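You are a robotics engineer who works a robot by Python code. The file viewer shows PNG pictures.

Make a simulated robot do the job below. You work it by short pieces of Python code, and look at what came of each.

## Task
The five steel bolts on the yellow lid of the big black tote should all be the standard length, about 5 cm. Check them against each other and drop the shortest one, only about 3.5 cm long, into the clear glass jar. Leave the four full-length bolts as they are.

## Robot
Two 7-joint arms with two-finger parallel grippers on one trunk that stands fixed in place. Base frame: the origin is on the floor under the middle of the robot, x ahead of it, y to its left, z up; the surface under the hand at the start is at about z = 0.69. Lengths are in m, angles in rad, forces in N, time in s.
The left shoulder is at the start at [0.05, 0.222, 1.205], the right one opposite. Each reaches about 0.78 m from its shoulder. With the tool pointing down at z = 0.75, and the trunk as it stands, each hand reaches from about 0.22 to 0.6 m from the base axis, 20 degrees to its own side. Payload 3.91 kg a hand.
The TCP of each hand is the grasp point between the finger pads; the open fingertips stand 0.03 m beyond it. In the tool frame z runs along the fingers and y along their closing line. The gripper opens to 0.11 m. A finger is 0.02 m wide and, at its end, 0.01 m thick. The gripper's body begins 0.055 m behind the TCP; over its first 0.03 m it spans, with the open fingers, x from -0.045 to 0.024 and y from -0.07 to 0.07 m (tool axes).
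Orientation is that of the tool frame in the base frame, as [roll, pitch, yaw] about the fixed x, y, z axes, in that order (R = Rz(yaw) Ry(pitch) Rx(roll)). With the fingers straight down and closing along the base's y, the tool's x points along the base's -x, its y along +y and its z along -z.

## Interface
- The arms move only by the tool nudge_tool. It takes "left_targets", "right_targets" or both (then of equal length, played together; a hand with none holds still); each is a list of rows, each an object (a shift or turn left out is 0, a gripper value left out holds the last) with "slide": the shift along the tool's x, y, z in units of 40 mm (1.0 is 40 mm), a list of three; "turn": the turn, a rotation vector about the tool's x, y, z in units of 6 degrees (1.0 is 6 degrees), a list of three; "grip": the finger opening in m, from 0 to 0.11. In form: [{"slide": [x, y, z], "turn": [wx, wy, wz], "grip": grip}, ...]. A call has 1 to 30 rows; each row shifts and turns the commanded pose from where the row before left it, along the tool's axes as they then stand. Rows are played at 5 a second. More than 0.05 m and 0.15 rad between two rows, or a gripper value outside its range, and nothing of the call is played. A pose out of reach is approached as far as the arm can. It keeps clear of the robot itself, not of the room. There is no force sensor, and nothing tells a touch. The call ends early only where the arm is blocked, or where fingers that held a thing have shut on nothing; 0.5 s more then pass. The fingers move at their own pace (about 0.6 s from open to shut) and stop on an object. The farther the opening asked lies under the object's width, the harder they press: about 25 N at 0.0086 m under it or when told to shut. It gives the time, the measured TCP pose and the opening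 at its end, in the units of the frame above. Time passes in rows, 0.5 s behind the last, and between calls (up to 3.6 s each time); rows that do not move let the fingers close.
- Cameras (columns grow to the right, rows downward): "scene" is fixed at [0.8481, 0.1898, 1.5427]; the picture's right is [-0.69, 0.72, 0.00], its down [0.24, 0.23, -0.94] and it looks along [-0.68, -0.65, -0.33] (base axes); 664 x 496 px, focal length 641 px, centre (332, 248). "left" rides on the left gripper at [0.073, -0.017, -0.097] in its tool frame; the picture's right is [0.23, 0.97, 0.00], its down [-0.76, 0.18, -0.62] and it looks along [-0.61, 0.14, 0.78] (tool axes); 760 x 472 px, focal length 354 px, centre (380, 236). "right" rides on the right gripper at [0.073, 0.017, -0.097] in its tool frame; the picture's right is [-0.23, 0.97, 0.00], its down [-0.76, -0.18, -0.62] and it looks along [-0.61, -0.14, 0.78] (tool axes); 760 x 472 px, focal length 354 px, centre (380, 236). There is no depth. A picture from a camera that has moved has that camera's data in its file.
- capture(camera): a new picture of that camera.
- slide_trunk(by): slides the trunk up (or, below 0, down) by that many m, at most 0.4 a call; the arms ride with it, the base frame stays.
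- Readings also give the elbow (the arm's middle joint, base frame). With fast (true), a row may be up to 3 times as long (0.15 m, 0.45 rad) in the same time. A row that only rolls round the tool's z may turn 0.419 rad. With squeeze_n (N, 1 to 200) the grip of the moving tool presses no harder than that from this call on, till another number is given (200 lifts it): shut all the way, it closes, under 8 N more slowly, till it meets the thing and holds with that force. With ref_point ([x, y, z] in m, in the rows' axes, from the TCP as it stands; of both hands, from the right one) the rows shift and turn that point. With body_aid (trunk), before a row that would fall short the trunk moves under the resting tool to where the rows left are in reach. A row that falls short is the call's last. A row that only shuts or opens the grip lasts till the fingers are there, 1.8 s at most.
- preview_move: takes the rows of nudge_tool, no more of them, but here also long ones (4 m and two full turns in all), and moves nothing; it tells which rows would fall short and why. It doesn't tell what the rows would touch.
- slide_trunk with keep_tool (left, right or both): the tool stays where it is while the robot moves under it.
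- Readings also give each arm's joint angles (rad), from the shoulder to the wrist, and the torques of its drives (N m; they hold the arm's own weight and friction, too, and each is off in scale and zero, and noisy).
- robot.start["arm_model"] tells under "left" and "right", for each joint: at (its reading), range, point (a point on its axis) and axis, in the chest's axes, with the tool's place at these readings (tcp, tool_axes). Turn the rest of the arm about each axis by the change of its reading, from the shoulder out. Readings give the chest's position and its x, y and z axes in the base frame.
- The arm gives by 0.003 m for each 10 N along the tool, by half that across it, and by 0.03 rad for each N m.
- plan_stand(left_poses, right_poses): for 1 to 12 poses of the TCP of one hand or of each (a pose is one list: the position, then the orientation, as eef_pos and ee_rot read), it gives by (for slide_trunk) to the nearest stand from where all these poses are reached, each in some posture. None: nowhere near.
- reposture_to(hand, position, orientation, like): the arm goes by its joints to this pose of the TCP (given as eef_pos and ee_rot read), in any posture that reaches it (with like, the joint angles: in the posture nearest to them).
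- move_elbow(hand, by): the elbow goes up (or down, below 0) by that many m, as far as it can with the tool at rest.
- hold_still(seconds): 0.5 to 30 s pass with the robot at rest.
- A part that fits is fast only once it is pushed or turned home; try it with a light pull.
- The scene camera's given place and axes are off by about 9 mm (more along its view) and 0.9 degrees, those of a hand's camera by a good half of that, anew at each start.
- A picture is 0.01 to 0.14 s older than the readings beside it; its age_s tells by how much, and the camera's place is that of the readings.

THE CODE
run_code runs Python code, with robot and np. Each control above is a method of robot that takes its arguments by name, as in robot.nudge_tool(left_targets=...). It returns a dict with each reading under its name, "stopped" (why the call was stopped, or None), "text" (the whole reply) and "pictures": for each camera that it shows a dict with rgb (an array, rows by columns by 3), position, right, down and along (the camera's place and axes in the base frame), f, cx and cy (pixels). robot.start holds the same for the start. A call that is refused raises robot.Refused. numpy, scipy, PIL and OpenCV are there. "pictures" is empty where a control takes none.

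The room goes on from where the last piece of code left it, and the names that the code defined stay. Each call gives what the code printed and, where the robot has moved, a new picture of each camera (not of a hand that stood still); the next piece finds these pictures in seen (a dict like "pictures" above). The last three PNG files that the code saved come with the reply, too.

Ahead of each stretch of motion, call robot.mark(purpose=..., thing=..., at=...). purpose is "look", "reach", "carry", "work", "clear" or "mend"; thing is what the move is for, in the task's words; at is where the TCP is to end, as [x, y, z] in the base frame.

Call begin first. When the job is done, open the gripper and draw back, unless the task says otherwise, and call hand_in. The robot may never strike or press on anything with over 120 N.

Request:
begin()

```text
The code runs in /workdir/runs/start0.
clock: 0.0
left_eef_pos: [0.279, -0.0175, 1.3813]
left_ee_rot: [3.141, 0.0, 3.14]
left_finger_gap: 0.1102
left_joint angles: [2.435, 0.11, -1.353, 1.286, -0.749, 2.011, -1.669]
left_joint torques: [8.65, 3.25, 2.94, -3.25, 0.03, -0.04, 0.04]
left_elbow: [0.2378, 0.2348, 1.4347]
right_eef_pos: [0.2828, -0.4179, 1.394]
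right_ee_rot: [-3.142, 0.001, -3.141]
right_finger_gap: 0.1099
right_joint angles: [2.532, -0.234, 1.484, 1.326, 0.658, 2.011, 1.787]
right_joint torques: [8.54, -1.69, -2.9, -3.53, -0.01, -0.02, -0.04]
right_elbow: [0.217, -0.1711, 1.4494]
trunk travel left (down, up): [-0.447, 0.035]
chest position: [0.0, -0.0001, 1.2062]
chest axes: [[1.0, 0.0, 0.0], [0.0, 1.0, 0.0], [0.0, 0.0, 1.0]]
at 0 s; pictures: scene, right, left
```

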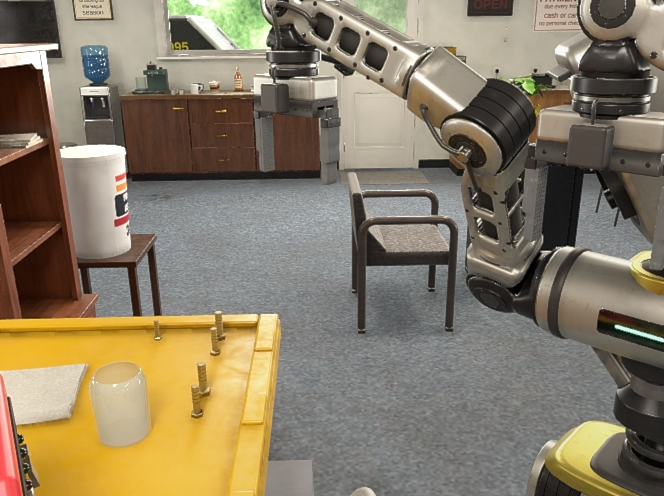

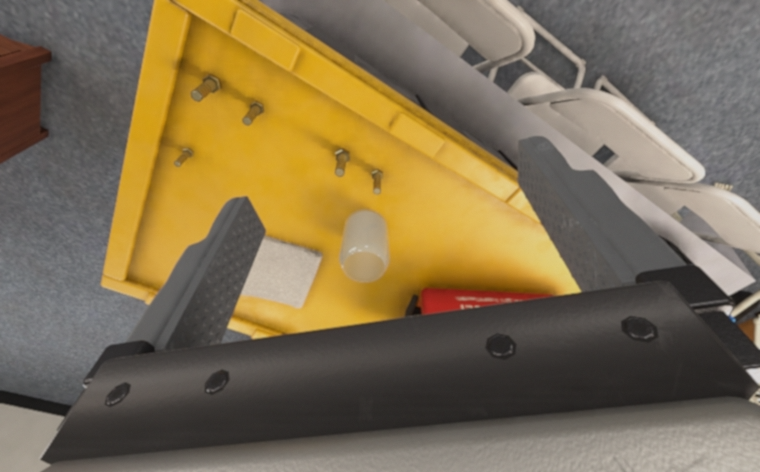

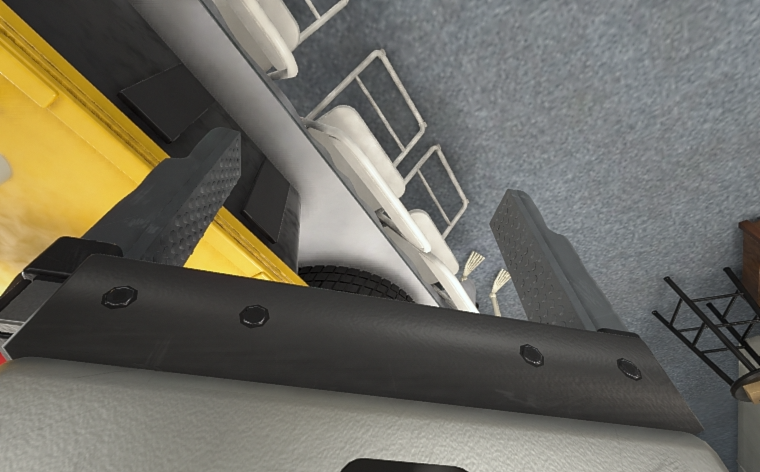

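```python
from PIL import Image
import cv2
S=robot.start
print({k:(v if k not in('pictures','text') else None) for k,v in S.items()})
P=S['pictures']
for k,p in P.items():
    print(k,{a:b for a,b in p.items() if a!='rgb'})
def crop(p,box,s,name):
    im=Image.fromarray(np.asarray(p['rgb']).astype(np.uint8)).crop(box)
    im=im.resize((im.width*s,im.height*s),Image.BICUBIC); im.save(name)
crop(P['scene'],(70,295,290,460),5,'a.png')
crop(P['right'],(150,55,410,295),4,'b.png')
```

```text
{'stopped': None, 'text': None, 'clock': 0.0, 'left_eef_pos': [0.279, -0.0175, 1.3813], 'left_ee_rot': [3.141, 0.0, 3.14], 'left_finger_gap': 0.1102, 'left_joint angles': [2.435, 0.11, -1.353, 1.286, -0.749, 2.011, -1.669], 'left_joint torques': [8.65, 3.25, 2.94, -3.25, 0.03, -0.04, 0.04], 'left_elbow': [0.2378, 0.2348, 1.4347], 'right_eef_pos': [0.2828, -0.4179, 1.394], 'right_ee_rot': [-3.142, 0.001, -3.141], 'right_finger_gap': 0.1099, 'right_joint angles': [2.532, -0.234, 1.484, 1.326, 0.658, 2.011, 1.787], 'right_joint torques': [8.54, -1.69, -2.9, -3.53, -0.01, -0.02, -0.04], 'right_elbow': [0.217, -0.1711, 1.4494], 'trunk travel left (down, up)': [-0.447, 0.035], 'chest position': [0.0, -0.0001, 1.2062], 'chest axes': [[1.0, 0.0, 0.0], [0.0, 1.0, 0.0], [0.0, 0.0, 1.0]], 'pictures': None, 'arm_model': {'left': {'at': [2.43439, 0.10908, -1.35193, 1.28631, -0.74875, 2.00992, -1.66923], 'range': [[-1.15192, 2.96706], [-0.40143, 2.56563], [-2.56563, 2.56563], [0.03491, 2.51327], [-2.86234, 2.86234], [-2.00713, 2.00713], [-3.00197, 3.00197]], 'point': [[0.05, 0.1578, 0.0], [0.05, 0.2222, 0.0], [0.1077, 0.232, 0.0675], [0.2403, 0.2352, 0.2293], [0.2614, 0.1598, 0.2818], [0.2789, -0.0166, 0.365], [0.2789, -0.0166, 0.31]], 'axis': [[0.0, -1.0, 0.0], [-0.7602, 0.0, 0.6497], [-0.6458, -0.1089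, -0.7557], [0.7574, -0.2159, -0.6162], [-0.0891, 0.9007, -0.4251], [0.9951, 0.0984, -0.0001], [0.0001, -0.0001, 1.0]], 'slides': [False, False, False, False, False, False, False], 'tcp': [0.2788, -0.0166, 0.175], 'tool_axes': [[-1.0, 0.0, 0.0001], [0.0, 1.0, 0.0001], [-0.0001, 0.0001, -1.0]]}, 'right': {'at': [2.53265, -0.23475, 1.4844, 1.32628, 0.65764, 2.00992, 1.78722], 'range': [[-1.15192, 2.96706], [-0.40143, 2.56563], [-2.56563, 2.56563], [0.03491, 2.51327], [-2.86234, 2.86234], [-2.00713, 2.00713], [-3.00197, 3.00197]], 'point': [[0.05, -0.1578, 0.0], [0.05, -0.2222, 0.0], [0.0997, -0.2015, 0.0712], [0.2168, -0.1724, 0.2422], [0.2452, -0.2447, 0.2957], [0.2833, -0.4178, 0.3791], [0.2833, -0.4178, 0.3241]], 'axis': [[0.0, -1.0, 0.0], [0.8203, 0.0, -0.5719], [0.5563, 0.2326, 0.7978], [0.8287, -0.084, -0.5533], [0.1945, -0.8839, 0.4254], [0.9767, 0.2148, -0.0002], [-0.0001, -0.0003, -1.0]], 'slides': [False, False, False, False, False, False, False], 'tcp': [0.2833, -0.4178, 0.1891], 'tool_axes': [[-1.0, -0.0001, 0.0001], [-0.0001, 1.0, -0.0003], [-0.0001, -0.0003, -1.0]]}}}
scene {'position': array([0.8481, 0.1898, 1.5427]), 'right': array([-0.6928,  0.7212,  0.    ]), 'down': array([ 0.2381,  0.2287, -0.9439]), 'along': array([-0.6807, -0.6539, -0.3301]), 'f': 640.6, 'cx': 332.0, 'cy': 248.0, 'age_s': 0.079}
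right {'position': array([ 0.2098, -0.3986,  1.4909]), 'right': array([2.256e-01, 9.743e-01, 1.000e-04]), 'down': array([ 0.7618, -0.1765,  0.6233]), 'along': array([ 0.6072, -0.1406, -0.782 ]), 'f': 353.9, 'cx': 380.0, 'cy': 236.0, 'age_s': 0.032}
left {'position': array([ 0.2059, -0.033 ,  1.4785]), 'right': array([-2.264e-01,  9.740e-01, -2.000e-04]), 'down': array([0.7614, 0.1771, 0.6237]), 'along': array([ 0.6075,  0.141 , -0.7817]), 'f': 353.9, 'cx': 380.0, 'cy': 236.0, 'age_s': 0.05}
at 0 s; pictures: a.png, b.png
```

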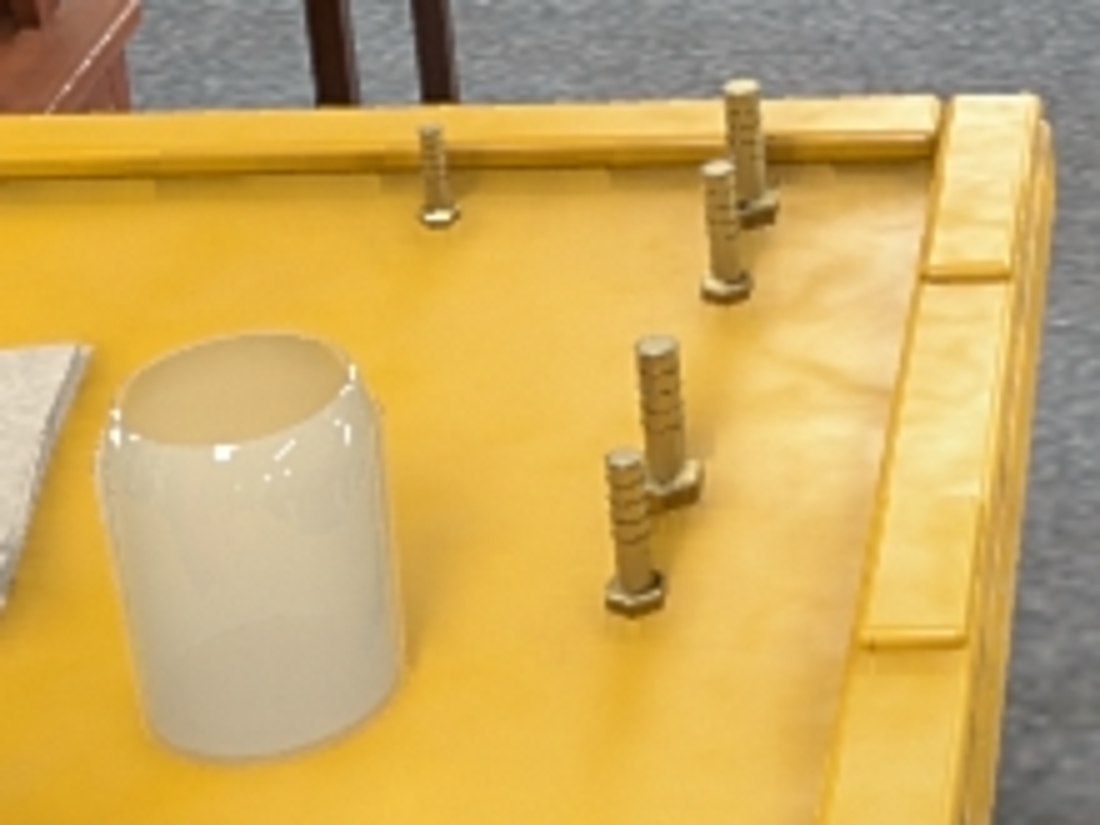

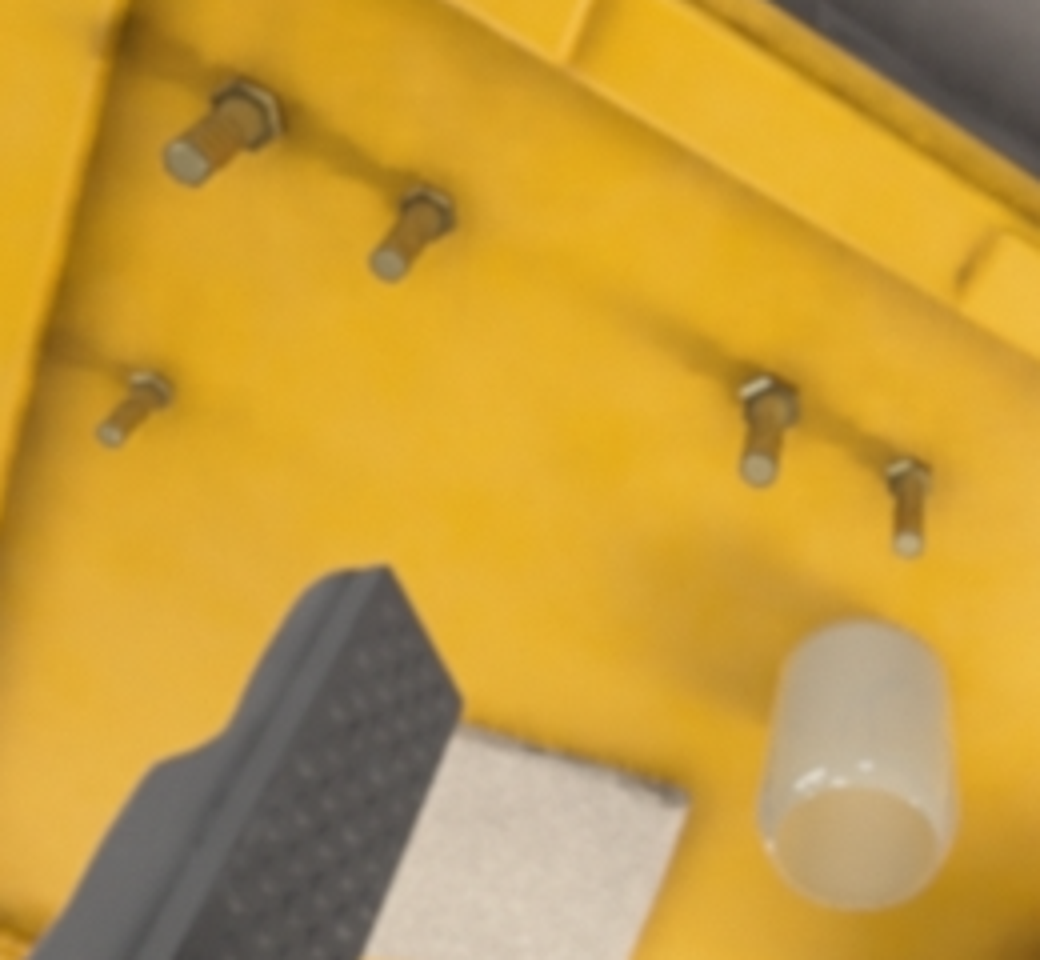

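```python
def ray(p,uv):
    d=np.array(p['along'])+np.array(p['right'])*(uv[0]-p['cx'])/p['f']+np.array(p['down'])*(uv[1]-p['cy'])/p['f']
    return np.array(p['position']),d/np.linalg.norm(d)
def tri(rs):
    A=sum(np.eye(3)-np.outer(d,d) for o,d in rs); b=sum((np.eye(3)-np.outer(d,d))@o for o,d in rs)
    x=np.linalg.solve(A,b); return x,[float(np.linalg.norm(np.cross(x-o,d))) for o,d in rs]
def proj(p,x):
    v=np.array(x)-p['position']; z=v@p['along']
    return np.array([p['cx']+p['f']*(v@p['right'])/z,p['cy']+p['f']*(v@p['down'])/z])
def onz(p,uv,z):
    o,d=ray(p,uv); return o+d*(z-o[2])/d[2]
sc=lambda u,v:(70+u/5,295+v/5)
rc=lambda u,v:(150+u/4,55+v/4)
pts={'A':((sc(755,210),rc(248,113)),(sc(741,87),rc(185,162))),
'B':((sc(727,290),rc(428,209)),(sc(717,168),rc(388,263))),
'C':((sc(671,487),rc(769,400)),(sc(657,346),rc(759,468))),
'D':((sc(635,599),rc(908,476)),(sc(624,458),rc(908,543))),
'E':((sc(439,217),rc(151,388)),(sc(431,130),rc(110,434))),
'jar':((sc(275,695),rc(862,685)),(sc(236,390),rc(857,847)))}
np.set_printoptions(precision=4,suppress=True)
for k,(f,t) in pts.items():
    a,e=tri([ray(P['scene'],f[0]),ray(P['right'],f[1])]);b,e2=tri([ray(P['scene'],t[0]),ray(P['right'],t[1])])
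    print(k,a,b,round(b[2]-a[2],4),np.round(e,4),np.round(e2,4))
```

```text
A [ 0.2803 -0.6189  1.0461] [ 0.2811 -0.6201  1.0912] 0.0452 [0.003 0.003] [0.0024 0.0024]
B [ 0.3195 -0.5801  1.0453] [ 0.3202 -0.58    1.0891] 0.0438 [0.0021 0.0021] [0.0021 0.0021]
C [ 0.4033 -0.494   1.048 ] [ 0.4043 -0.4937  1.0941] 0.0461 [0.003 0.003] [0.0028 0.0028]
D [ 0.4423 -0.4553  1.0475] [ 0.4427 -0.4549  1.0915] 0.044 [0.0027 0.0027] [0.003 0.003]
E [ 0.3535 -0.6972  1.0434] [ 0.3539 -0.6963  1.0765] 0.0331 [0.0035 0.0035] [0.0036 0.0036]
jar [ 0.5287 -0.4937  1.0437] [ 0.5294 -0.4925  1.1349] 0.0912 [0.0042 0.0042] [0.0046 0.0046]
at 0 s; pictures: none, as the robot has not moved
```

```python
from scipy.spatial.transform import Rotation as Rot
for uv in [(110,60),(75,230),(45,350),(5,520)]:
    print('rim',onz(P['right'],rc(*uv),1.05))
for uv in [(775,845),(938,848),(857,787),(857,908)]:
    print('mouth',onz(P['right'],rc(*uv),1.135))
def pose(r): return np.array(r['right_eef_pos']),Rot.from_euler('xyz',r['right_ee_rot'])
def rows_for(p0,R0,way):
    rows=[];p=np.array(p0);R=R0
    for q,Q,g in way:
        row={'slide':(R.inv().apply(np.array(q)-p)/0.04).tolist(),'turn':((R.inv()*Q).as_rotvec()/np.radians(6)).tolist()}
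        if g is not None: row['grip']=float(g)
        rows.append(row);p=np.array(q);R=Q
    return rows
def down(yaw): return Rot.from_euler('xyz',[np.pi,0,np.pi+np.radians(yaw)])
p0,R0=pose(S)
for yaw in (0,-20,-45):
    way=[([0.354,-0.697,1.15],down(yaw),0.045),([0.354,-0.697,1.083],down(yaw),None),([0.354,-0.697,1.2],down(yaw),None),([0.529,-0.493,1.21],down(yaw),None),([0.529,-0.493,1.135],down(yaw),None)]
    print(yaw,robot.preview_move(right_targets=rows_for(p0,R0,way))['text'])
crop(P['right'],(190,170,290,270),8,'a.png')
crop(P['right'],(490,110,590,210),8,'b.png')
for sy in(-1,1):
  for sx in(-1,1):
    print(sy,sx,proj(P['right'],p0+R0.apply([sx*0.01,sy*0.055,0.03])))
```

```text
rim [ 0.2594 -0.6511  1.05  ]
rim [ 0.301 -0.69   1.05 ]
rim [ 0.3339 -0.7228  1.05  ]
rim [ 0.3876 -0.7753  1.05  ]
mouth [ 0.5269 -0.5234  1.135 ]
mouth [ 0.5409 -0.4689  1.135 ]
mouth [ 0.5076 -0.4891  1.135 ]
mouth [ 0.5633 -0.5036  1.135 ]
0 right hand would fall short: row 3 (row 3: joint 4 at its end (1 is at the shoulder); short by 0.019 m and 0.0 rad; another posture of the arm reaches the last pose; with body_aid the robot looks for a place from which the rows are in reach)
-20 right hand would fall short: row 3 (row 3: joint 4 at its end (1 is at the shoulder); short by 0.019 m and 0.0 rad; another posture of the arm reaches the last pose; with body_aid the robot looks for a place from which the rows are in reach)
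-45 right hand would fall short: row 3, 4, 5 (row 3: the arm is stretched; short by 0.019 m and 0.0 rad; another posture of the arm reaches the last pose; with body_aid the robot looks for a place from which the rows are in reach)
-1 -1 [261.4333 229.9958]
-1 1 [240.9013 193.0461]
1 -1 [510.9808 181.775 ]
1 1 [510.8863 136.0755]
at 0 s; pictures: scene, a.png, b.png
```

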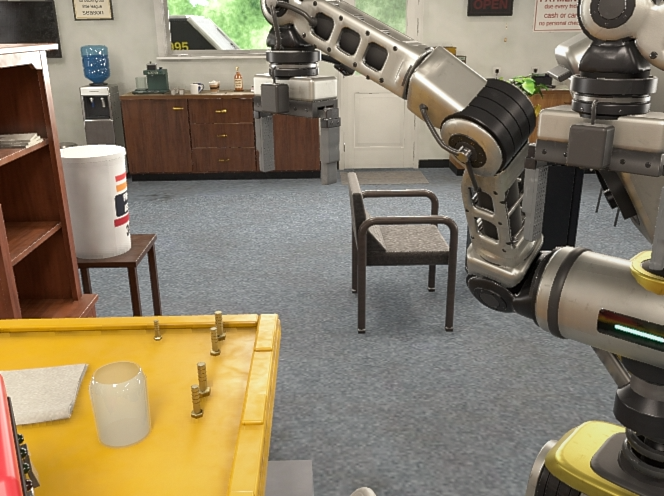

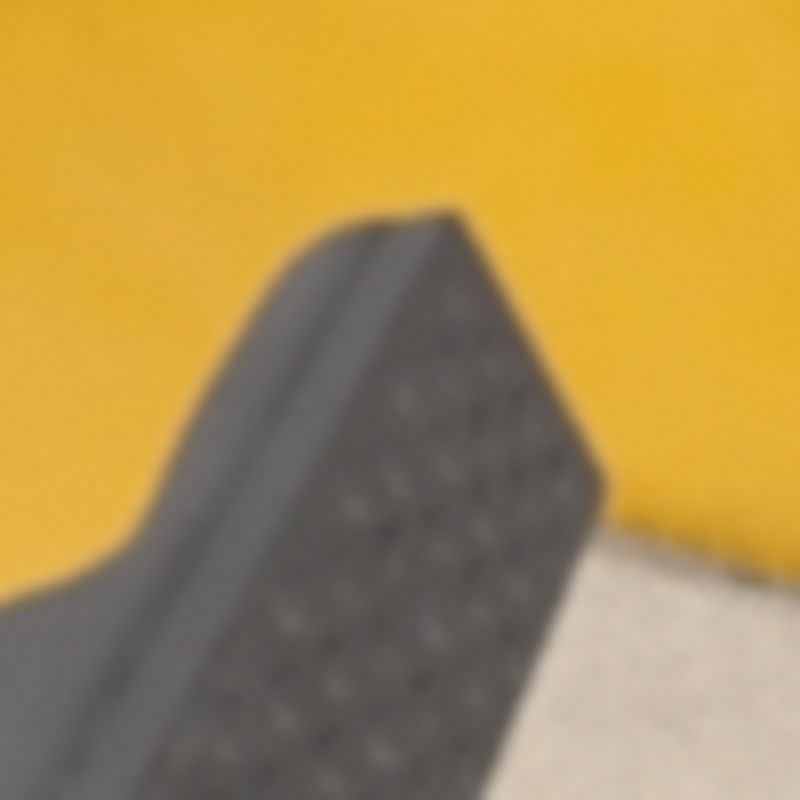

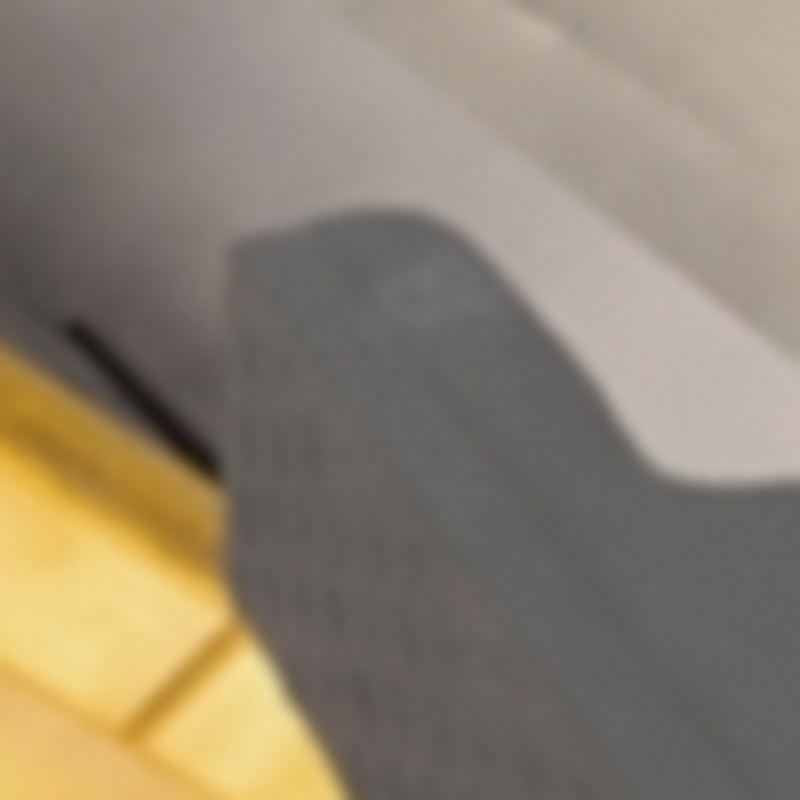

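```python
for yaw in (0,20,30,45):
    way=[([0.353,-0.697,1.135],down(yaw),0.04),([0.353,-0.697,1.083],down(yaw),None),([0.353,-0.697,1.125],down(yaw),None),([0.43,-0.60,1.195],down(yaw),None),([0.529,-0.493,1.205],down(yaw),None),([0.529,-0.493,1.135],down(yaw),None)]
    print(yaw,robot.preview_move(right_targets=rows_for(p0,R0,way))['text'])
```

```text
0 every row is in reach
20 every row is in reach
30 every row is in reach
45 every row is in reach
at 0 s; pictures: scene
```

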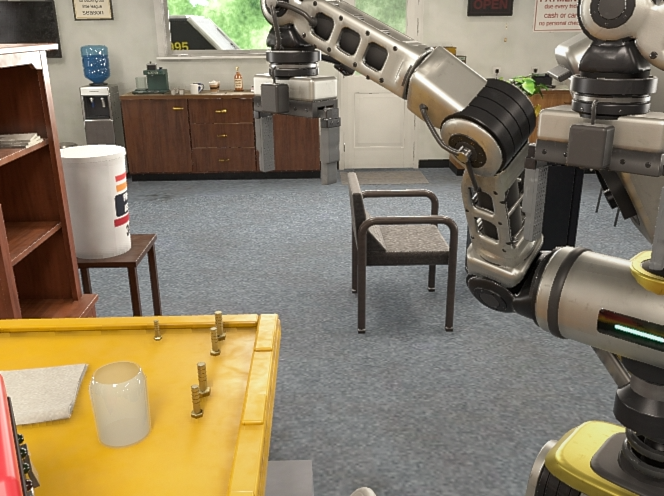

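```python
from scipy.spatial.transform import Slerp
from math import comb
def bez(ctrl,n,ease=True):
    c=np.array(ctrl,float);m=len(c)-1
    t=np.linspace(0,1,400)
    C=sum(comb(m,i)*((1-t)**(m-i)*t**i)[:,None]*c[i] for i in range(m+1))
    s=np.r_[0,np.cumsum(np.linalg.norm(np.diff(C,axis=0),axis=1))];s/=s[-1]
    u=np.arange(1,n+1)/n
    if ease:u=0.3*u+0.7*(3*u**2-2*u**3)
    return [np.array([np.interp(x,s,C[:,k]) for k in range(3)]) for x in u],u
Rg=down(30)
pre=np.array([0.353,-0.697,1.13])
ps,u=bez([p0,[0.345,-0.665,1.21],pre],12)
sl=Slerp([0,1],Rot.concatenate([R0,Rg]))
way=[(q,sl(x),0.11+(0.036-0.11)*x) for q,x in zip(ps,u)]
rows=rows_for(p0,R0,way)
t=robot.preview_move(right_targets=rows)['text'];print(t)
if 'every row' in t:
    robot.mark(purpose='reach',thing='shortest bolt',at=pre.tolist())
    r=robot.nudge_tool(right_targets=rows);print(r['text'])
```

```text
every row is in reach
clock: 2.9
left_eef_pos: [0.279, -0.0174, 1.3813]
left_ee_rot: [3.141, 0.0, 3.14]
left_finger_gap: 0.1102
left_joint angles: [2.435, 0.11, -1.351, 1.286, -0.749, 2.009, -1.669]
left_joint torques: [8.63, 2.8, 2.89, -3.35, 0.01, 0.04, 0.02]
left_elbow: [0.2378, 0.2348, 1.4347]
right_eef_pos: [0.3523, -0.697, 1.1323]
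right_ee_rot: [3.14, -0.001, -2.621]
right_finger_gap: 0.0359
right_joint angles: [2.079, 0.714, 1.868, 0.557, 0.836, 1.588, 1.403]
right_joint torques: [10.77, -5.21, -2.2, -3.26, 0.03, -0.1, -0.07]
right_elbow: [0.2379, -0.431, 1.3047]
right joints allow a turn about the tool's z of: [1.571, -4.538]
trunk travel left (down, up): [-0.447, 0.035]
chest position: [0.0, 0.0001, 1.2063]
chest axes: [[1.0, 0.0, 0.0], [0.0, 1.0, -0.0002], [0.0, 0.0002, 1.0]]
at 3 s; pictures: scene, right
```

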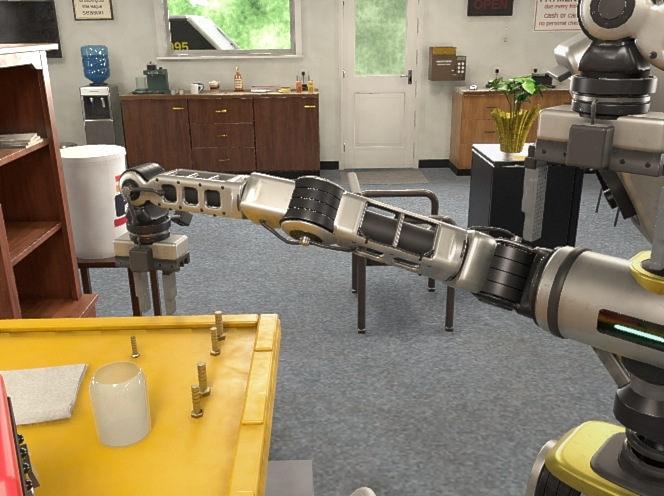

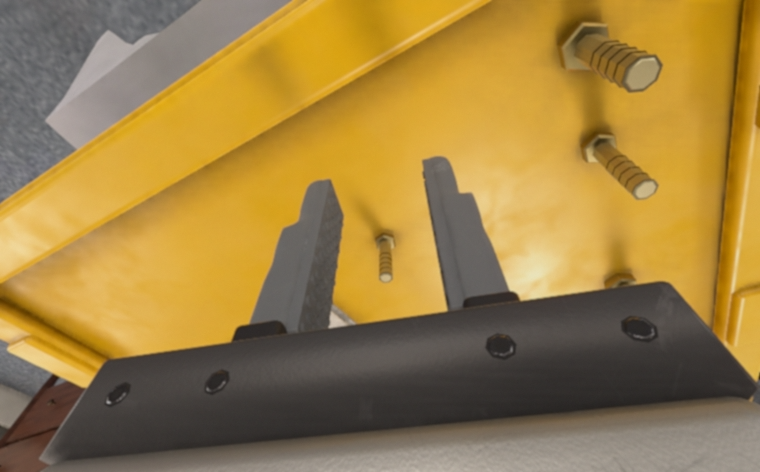

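```python
P1=dict(seen)
c1=robot.capture(camera='scene');c2=robot.capture(camera='right')
P2={'scene':c1['pictures']['scene'],'right':c2['pictures']['right']}
print(c2['text'])
print({a:b for a,b in P2['right'].items() if a!='rgb'})
crop(P2['scene'],(70,295,290,460),5,'a.png')
crop(P2['right'],(300,145,460,305),6,'b.png')
crop(P2['right'],(540,10,690,210),5,'c.png')
```

```text
taken
{'position': array([ 0.2808, -0.7157,  1.2276]), 'right': array([-0.288 ,  0.9576,  0.0017]), 'down': array([0.7504, 0.2246, 0.6218]), 'along': array([ 0.595 ,  0.1803, -0.7833]), 'f': 353.9, 'cx': 380.0, 'cy': 236.0, 'age_s': 0.036}
at 3 s; pictures: a.png, b.png, c.png
```

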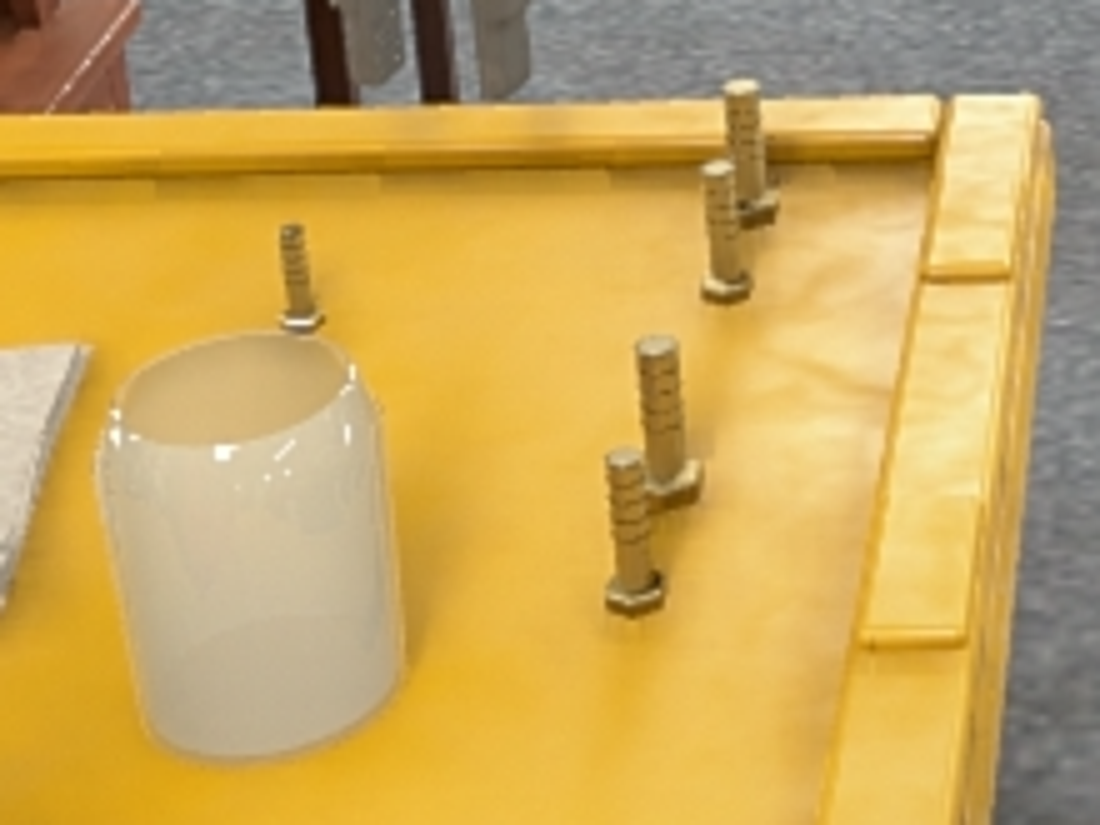

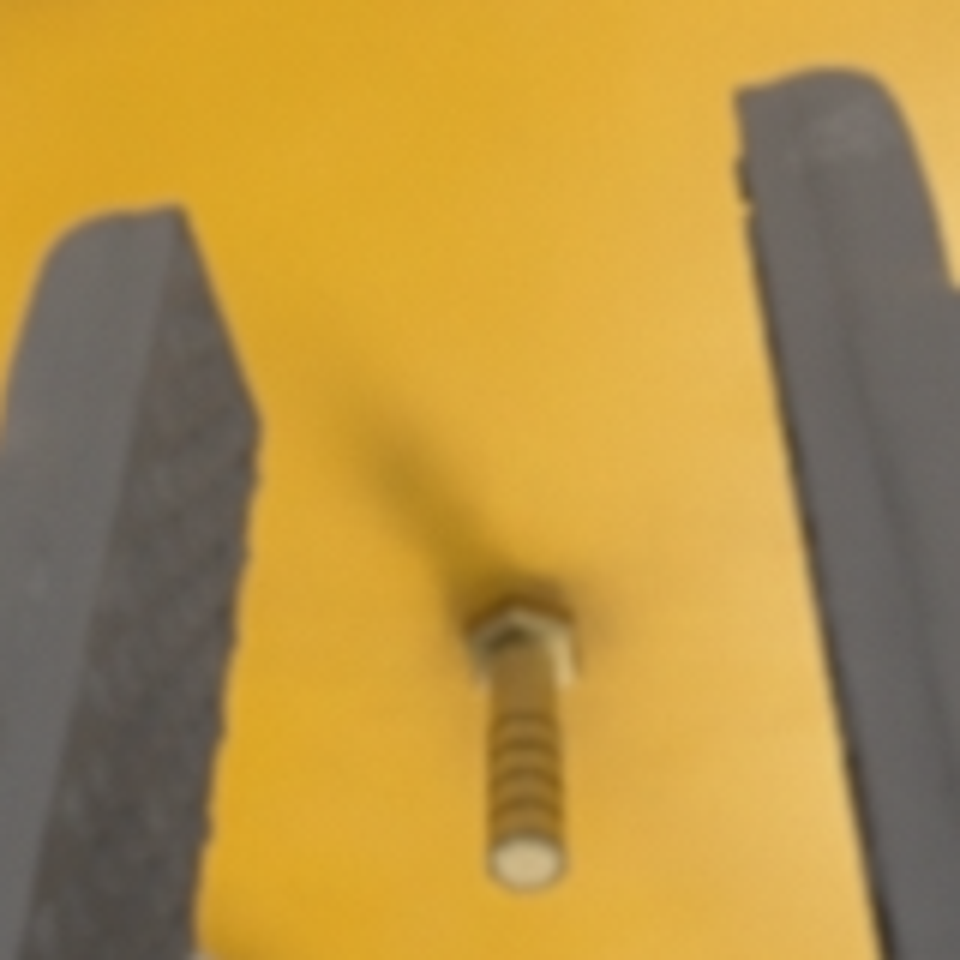

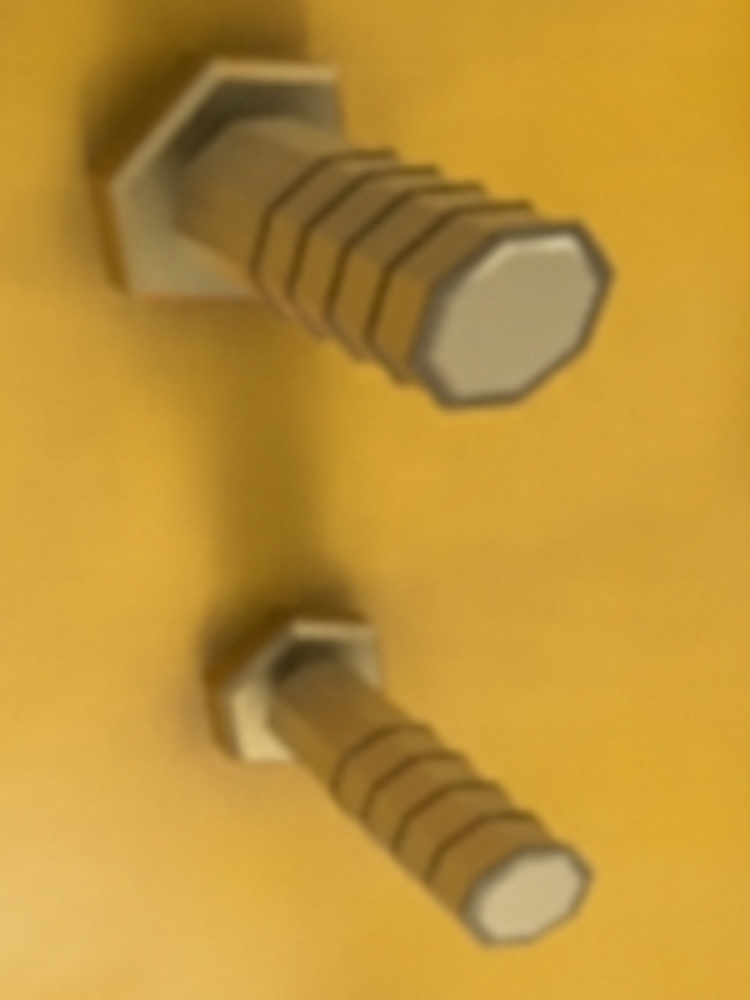

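```python
from scipy.optimize import least_squares
def corr(p,d):
    M=np.array([p['right'],p['down'],p['along']]).T
    M2=M@Rot.from_rotvec(d[3:]).as_matrix()
    q=dict(p);q['position']=np.array(p['position'])+M@d[:3];q['right'],q['down'],q['along']=M2.T
    return q
bc=lambda u,v:(300+u/6,145+v/6); cc=lambda u,v:(540+u/5,10+v/5)
p1,R1=pose(r)
# tcp at rest from camera data
Mc=lambda p:np.array([p['right'],p['down'],p['along']]).T
off=Mc(P['right']).T@(p0-P['right']['position'])
p1s=P2['right']['position']+Mc(P2['right'])@off;print(p1s)
obs=[]
for k,(f,t) in pts.items():
    w=0.3 if k=='jar' else 1
    obs+= [(k,0,'s',P['scene'],f[0],w*0.5),(k,0,'h',P['right'],f[1],w*0.5),(k,1,'s',P['scene'],t[0],1),(k,1,'h',P['right'],t[1],1)]
obs+=[('F',0,'s',P2['scene'],sc(301,320),.5),('F',1,'s',P2['scene'],sc(291,229),1),('F',0,'h',P2['right'],bc(522,655),.5),('F',1,'h',P2['right'],bc(527,862),1),
('A',1,'h',P2['right'],cc(512,315),1),('B',1,'h',P2['right'],cc(528,896),1),('A',0,'h',P2['right'],cc(232,180),.3),('B',0,'h',P2['right'],cc(305,690),.3)]
known=[('h',P['right'],p0+R0.apply([sx*.01,sy*.055,.03]),uv,.4) for sx,sy,uv in[(1,-1,(246.9,195.9)),(-1,-1,(265.9,230.9)),(1,1,(518.5,140.4)),(-1,1,(518.1,181.3))]]
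known+=[('h',P2['right'],p1s+R1.apply([sx*.01,sy*.018,.03]),uv,.4) for sx,sy,uv in[(1,-1,bc(183,203)),(-1,-1,bc(263,425)),(1,1,bc(735,92))]]
known+=[('s',P2['scene'],p1s+R1.apply([0,0,.03]),sc(436,88),.5)]
names=list('ABCDEF')+['jar']
def res(x):
    d={'s':x[:6],'h':x[6:12]};o=[x[:3]/.006,x[3:6]/.01,x[6:9]/.003,x[9:12]/.006]
    for k,top,c,p,uv,w in obs:
        v=x[12+4*names.index(k):][:4]
        o.append((proj(corr(p,d[c]),[v[0],v[1],v[2+top]])-uv)*w/.6)
    for c,p,X,uv,w in known:o.append((proj(corr(p,d[c]),X)-uv)*w/.6)
    return np.concatenate(o)
x0=np.r_[np.zeros(12),np.tile([.4,-.6,1.045,1.09],7)]
sol=least_squares(res,x0);x=sol.x;print(sol.cost,x[:12])
est={k:x[12+4*i:][:4] for i,k in enumerate(names)}
for k,v in est.items():print(k,v,round(v[3]-v[2],4))
print(np.round(sol.fun,1))
```

```text
[ 0.3535 -0.6961  1.1305]
17.897022253569954 [-0.0014 -0.0025 -0.0059  0.0006 -0.0029  0.0174 -0.0027 -0.0025  0.0002
 -0.0104  0.0022 -0.0072]
A [ 0.2849 -0.6232  1.0522  1.0963] 0.044
B [ 0.3235 -0.5841  1.0512  1.0929] 0.0417
C [ 0.4072 -0.4983  1.052   1.0978] 0.0458
D [ 0.4457 -0.4596  1.0512  1.0949] 0.0437
E [ 0.358  -0.6993  1.0509  1.0831] 0.0321
F [ 0.4272 -0.6687  1.0525  1.0833] 0.0308
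jar [ 0.5326 -0.4965  1.0492  1.1394] 0.0903
[-0.2 -0.4 -1.   0.1 -0.3  1.7 -0.9 -0.8  0.1 -1.7  0.4 -1.2 -0.6 -0.5
 -0.4  0.3  0.1  0.5  0.3  0.3  0.2 -0.3 -0.3  0.7  0.4  1.1 -0.5  0.3
  0.1  0.1  0.3  0.3  0.3  0.1 -0.3  0.2  0.6  0.1  0.1  0.2  0.2  0.2
 -0.3  0.3  0.2 -0.2  0.4  0.  -0.4 -0.1 -0.  -0.3  0.2 -0.1  0.3 -0.
 -0.7 -0.5  0.4 -0.9  0.  -0.6 -0.6  0.1  0.1 -0.3  0.1  0.   0.2 -0.1
  0.3  0.1 -0.7 -0.2 -0.6 -0.2 -0.3 -1.1  0.4  0.1  0.  -0.4 -0.4  2.5
  0.5 -1.1  0.9  0.5 -1.6 -0.6  0.9 -1.2]
at 3 s; pictures: none, as the robot has not moved
```

```python
pre2=np.array([0.4268,-0.6688,1.121])
ps,u=bez([pre,pre2],4)
robot.mark(purpose='reach',thing='shortest bolt',at=pre2.tolist())
r=robot.nudge_tool(right_targets=rows_for(pre,Rg,[(q,Rg,None) for q in ps]));print(r['right_eef_pos'],r['right_ee_rot'],r['stopped'])
P3={c:robot.capture(camera=c)['pictures'][c] for c in('scene','right')}
crop(P3['scene'],(70,295,290,460),5,'a.png')
crop(P3['right'],(300,90,460,250),6,'b.png')
p3=P3['right']['position']+Mc(P3['right'])@off;print(p3)
for z in est['F'][2:]:print((proj(corr(P3['right'],x[6:12]),[*est['F'][:2],z])-[300,90])*6)
```

```text
[0.4043, -0.676, 1.1264] [-3.14, -0.003, -2.622] None
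[ 0.4055 -0.676   1.1266]
[491.4921 559.0929]
[491.225  756.1076]
at 4 s; pictures: scene, right, a.png, b.png
```

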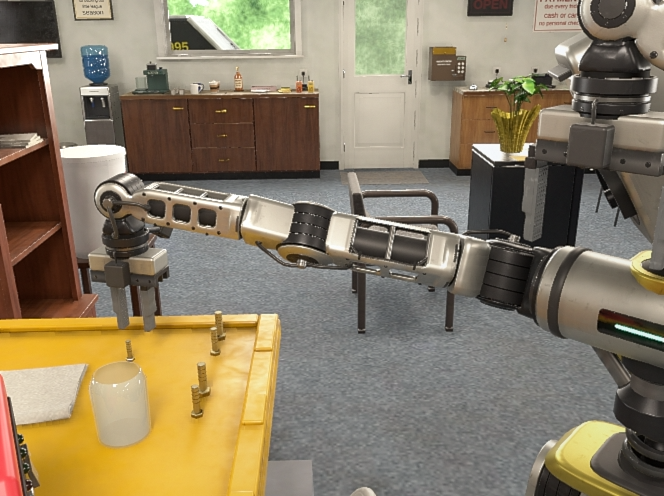

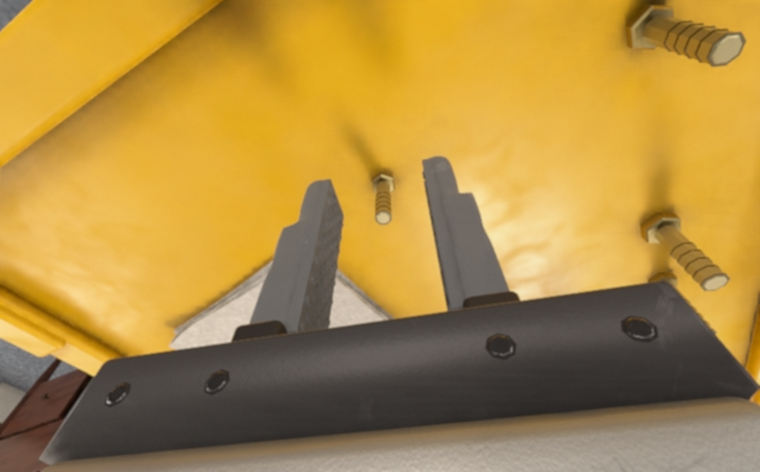

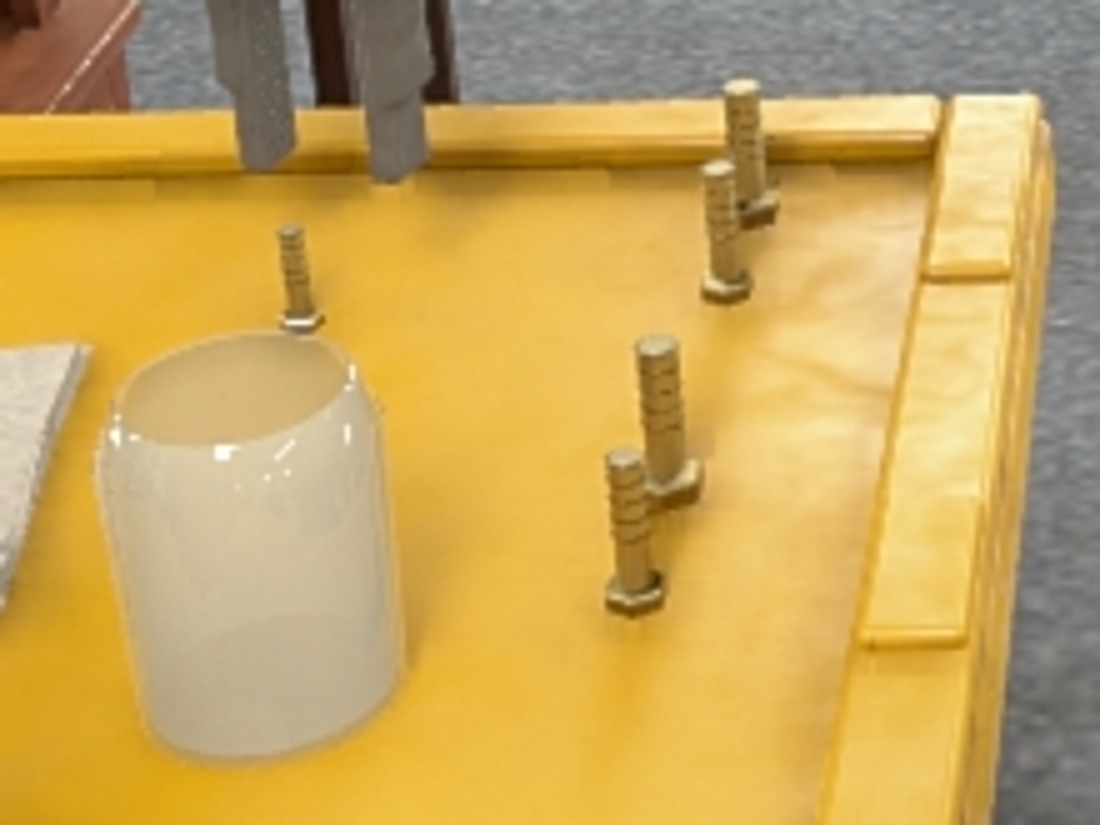

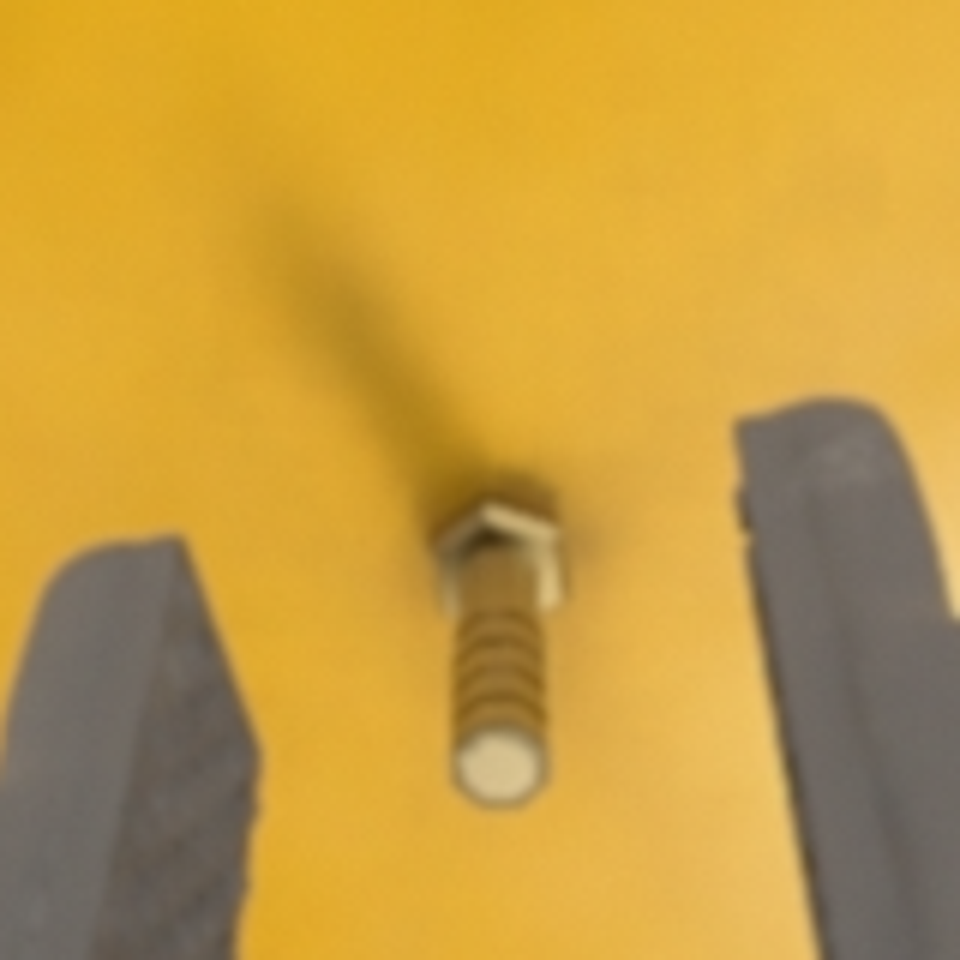

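```python
print(r['text'])
b3=lambda u,v:(300+u/6,90+v/6)
_,R3=pose(r)
obs+=[('F',1,'h',P3['right'],b3(499,767),1),('F',0,'h',P3['right'],b3(500,573),.5),('B',1,'h',P3['right'],(727,49),.6),('C',1,'h',P3['right'],(715.5,283),.6)]
known+=[('s',P3['scene'],p3+R3.apply([0,0,.03]),sc(333,166),.5)]
sol=least_squares(res,x);x=sol.x;print(sol.cost,x[:12])
est={k:x[12+4*i:][:4] for i,k in enumerate(names)}
for k,v in est.items():print(k,v,round(v[3]-v[2],4))
print(np.round(sol.fun,1))
rad=np.array([.645,-.764,0]);ax=np.cross([0,0,-1],rad)
for lean in(0,3,5):
    Q=Rot.from_rotvec(ax*np.radians(lean))*Rg
    g=np.array([*est['F'][:2],1.070])-Q.apply([0,0,.018])
    print(lean,g,robot.preview_move(right_targets=rows_for(p3,R3,[(g+[-.004,-.001,.02],Q,None),(g,Q,None),(g+[0,0,.02],Q,None)]))['text'])
```

```text
clock: 4.1
left_eef_pos: [0.2789, -0.0173, 1.3814]
left_ee_rot: [3.141, 0.0, 3.14]
left_finger_gap: 0.1102
left_joint angles: [2.435, 0.11, -1.353, 1.288, -0.749, 2.009, -1.669]
left_joint torques: [8.19, 3.48, 2.88, -3.05, 0.0, -0.11, 0.07]
left_elbow: [0.2378, 0.2348, 1.4347]
right_eef_pos: [0.4043, -0.676, 1.1264]
right_ee_rot: [-3.14, -0.003, -2.622]
right_finger_gap: 0.0359
right_joint angles: [1.915, 0.827, 2.007, 0.127, 0.855, 1.717, 1.665]
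right_joint torques: [11.08, -3.88, -0.67, -3.03, 0.08, -0.09, -0.08]
right_elbow: [0.2284, -0.4536, 1.2606]
right hand out of reach, approached as far as the arm can: row 3 (row 3: the arm is stretched; short by 0.009 m and 0.0 rad)
right joints allow a turn about the tool's z of: [1.396, -4.538]
trunk travel left (down, up): [-0.447, 0.035]
chest position: [-0.0001, 0.0002, 1.2065]
chest axes: [[1.0, 0.0, 0.0001], [0.0, 1.0, -0.0003], [-0.0001, 0.0003, 1.0]]
27.406566719841752 [-0.002  -0.0019 -0.0076  0.0025 -0.0027  0.0138 -0.0026 -0.0024  0.0001
 -0.0101  0.0011 -0.0092]
A [ 0.2847 -0.6237  1.0528  1.0968] 0.044
B [ 0.323  -0.5846  1.0516  1.0938] 0.0422
C [ 0.407  -0.4989  1.0519  1.0974] 0.0456
D [ 0.4455 -0.46    1.051   1.0948] 0.0438
E [ 0.358  -0.7     1.0511  1.0832] 0.0321
F [ 0.428  -0.668   1.0524  1.083 ] 0.0306
jar [ 0.5328 -0.4968  1.0487  1.1391] 0.0904
[-0.3 -0.3 -1.3  0.3 -0.3  1.4 -0.9 -0.8  0.  -1.7  0.2 -1.5 -0.7 -0.5
 -0.3  0.3  0.2  0.4  0.3  0.2  0.3 -0.4 -0.3  0.5  0.7  0.5 -1.  -0.
 -0.1  0.1  0.3  0.2  0.2  0.4 -0.6 -0.1  0.5  0.1  0.2  0.2  0.1  0.2
 -0.3  0.3  0.  -0.3  0.4 -0.  -0.5 -0.2  0.  -0.4  0.1 -0.   0.3 -0.
 -0.7 -0.5  0.4 -0.9 -0.1 -0.3 -0.6  0.8  0.6  0.5  1.1  1.2  0.2 -0.1
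  2.2  0.4 -0.7 -0.2 -0.4 -0.4 -0.8 -0.9 -0.5 -0.7 -2.4 -0.1  0.1  0.2
 -0.1 -1.3  0.5 -0.1  0.  -0.3 -0.4  2.7  0.6 -1.1  1.   0.4 -1.6 -0.6
  1.1 -1.1  0.4 -0.8]
0 [ 0.428 -0.668  1.088] right hand would fall short: row 2, 3 (row 2: the arm is stretched; short by 0.021 m and 0.0 rad; no clear posture reaches the last pose from here; it does with the tool turned by [-0.227, -0.14, 0.0] rad about the base axes; with body_aid the robot looks for a place from which the rows are in reach)
3 [ 0.4274 -0.6673  1.088 ] every row is in reach
5 [ 0.427  -0.6668  1.0879] every row is in reach
at 4 s; pictures: scene
```

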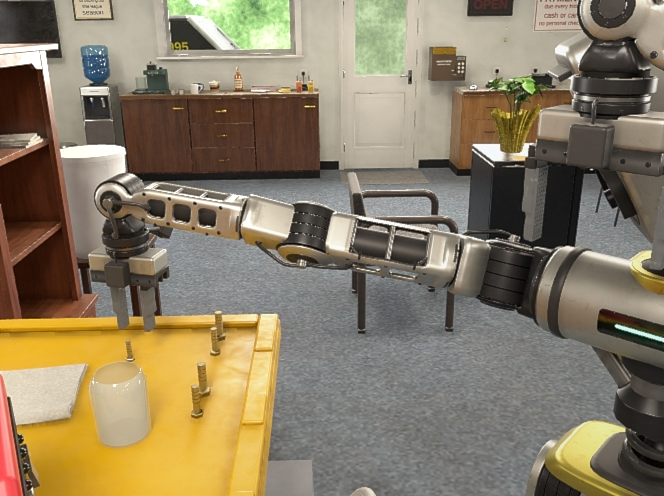

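```python
t0=robot.preview_move(right_targets=[{'slide':[0,0,0.01]}])['text'];print(t0)
Q=Rot.from_rotvec(ax*np.radians(4))*Rg
g=np.array([*est['F'][:2],1.072])-Q.apply([0,0,.018])
ps,u=bez([p3,g+[-.003,-.001,.02],g],5)
sl=Slerp([0,1],Rot.concatenate([Rg,Q]))
rows=rows_for(p3,Rg,[(q,sl(min(1,1.6*a)),None) for q,a in zip(ps,u)])
t=robot.preview_move(right_targets=rows)['text'];print(t)
if 'every row' in t and 'every row' in t0:
    robot.mark(purpose='reach',thing='shortest bolt',at=g.tolist())
    r=robot.nudge_tool(right_targets=rows);print(g,r['text'])
    P4={c:robot.capture(camera=c)['pictures'][c] for c in('scene','right')}
    crop(P4['scene'],(70,295,290,460),5,'a.png')
    crop(P4['right'],(300,130,460,290),6,'b.png')
    p4=P4['right']['position']+Mc(P4['right'])@off;print(p4)
    for z in est['F'][2:]:print((proj(corr(P4['right'],x[6:12]),[*est['F'][:2],z])-[300,130])*6)
```

```text
every row is in reach
every row is in reach
[ 0.4272 -0.6671  1.09  ] clock: 5.6
left_eef_pos: [0.2789, -0.0176, 1.3813]
left_ee_rot: [3.141, 0.0, 3.14]
left_finger_gap: 0.1102
left_joint angles: [2.435, 0.108, -1.351, 1.283, -0.749, 2.012, -1.67]
left_joint torques: [8.5, 3.17, 2.97, -3.07, 0.02, -0.06, 0.04]
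left_elbow: [0.2386, 0.2377, 1.4335]
right_eef_pos: [0.4268, -0.669, 1.0879]
right_ee_rot: [-3.073, 0.012, -2.618]
right_finger_gap: 0.0359
right_joint angles: [1.927, 0.621, 1.979, 0.541, 0.909, 1.459, 1.532]
right_joint torques: [12.07, -3.05, -2.19, -3.49, 0.04, -0.03, -0.02]
right_elbow: [0.2702, -0.4104, 1.2783]
right joints allow a turn about the tool's z of: [1.396, -4.712]
trunk travel left (down, up): [-0.447, 0.035]
chest position: [-0.0001, 0.0, 1.2051]
chest axes: [[1.0, 0.0, 0.0001], [0.0, 1.0, 0.0001], [-0.0001, -0.0001, 1.0]]
[ 0.4274 -0.6683  1.0871]
[515.2307 319.8784]
[486.792  596.4637]
at 6 s; pictures: scene, right, a.png, b.png
```

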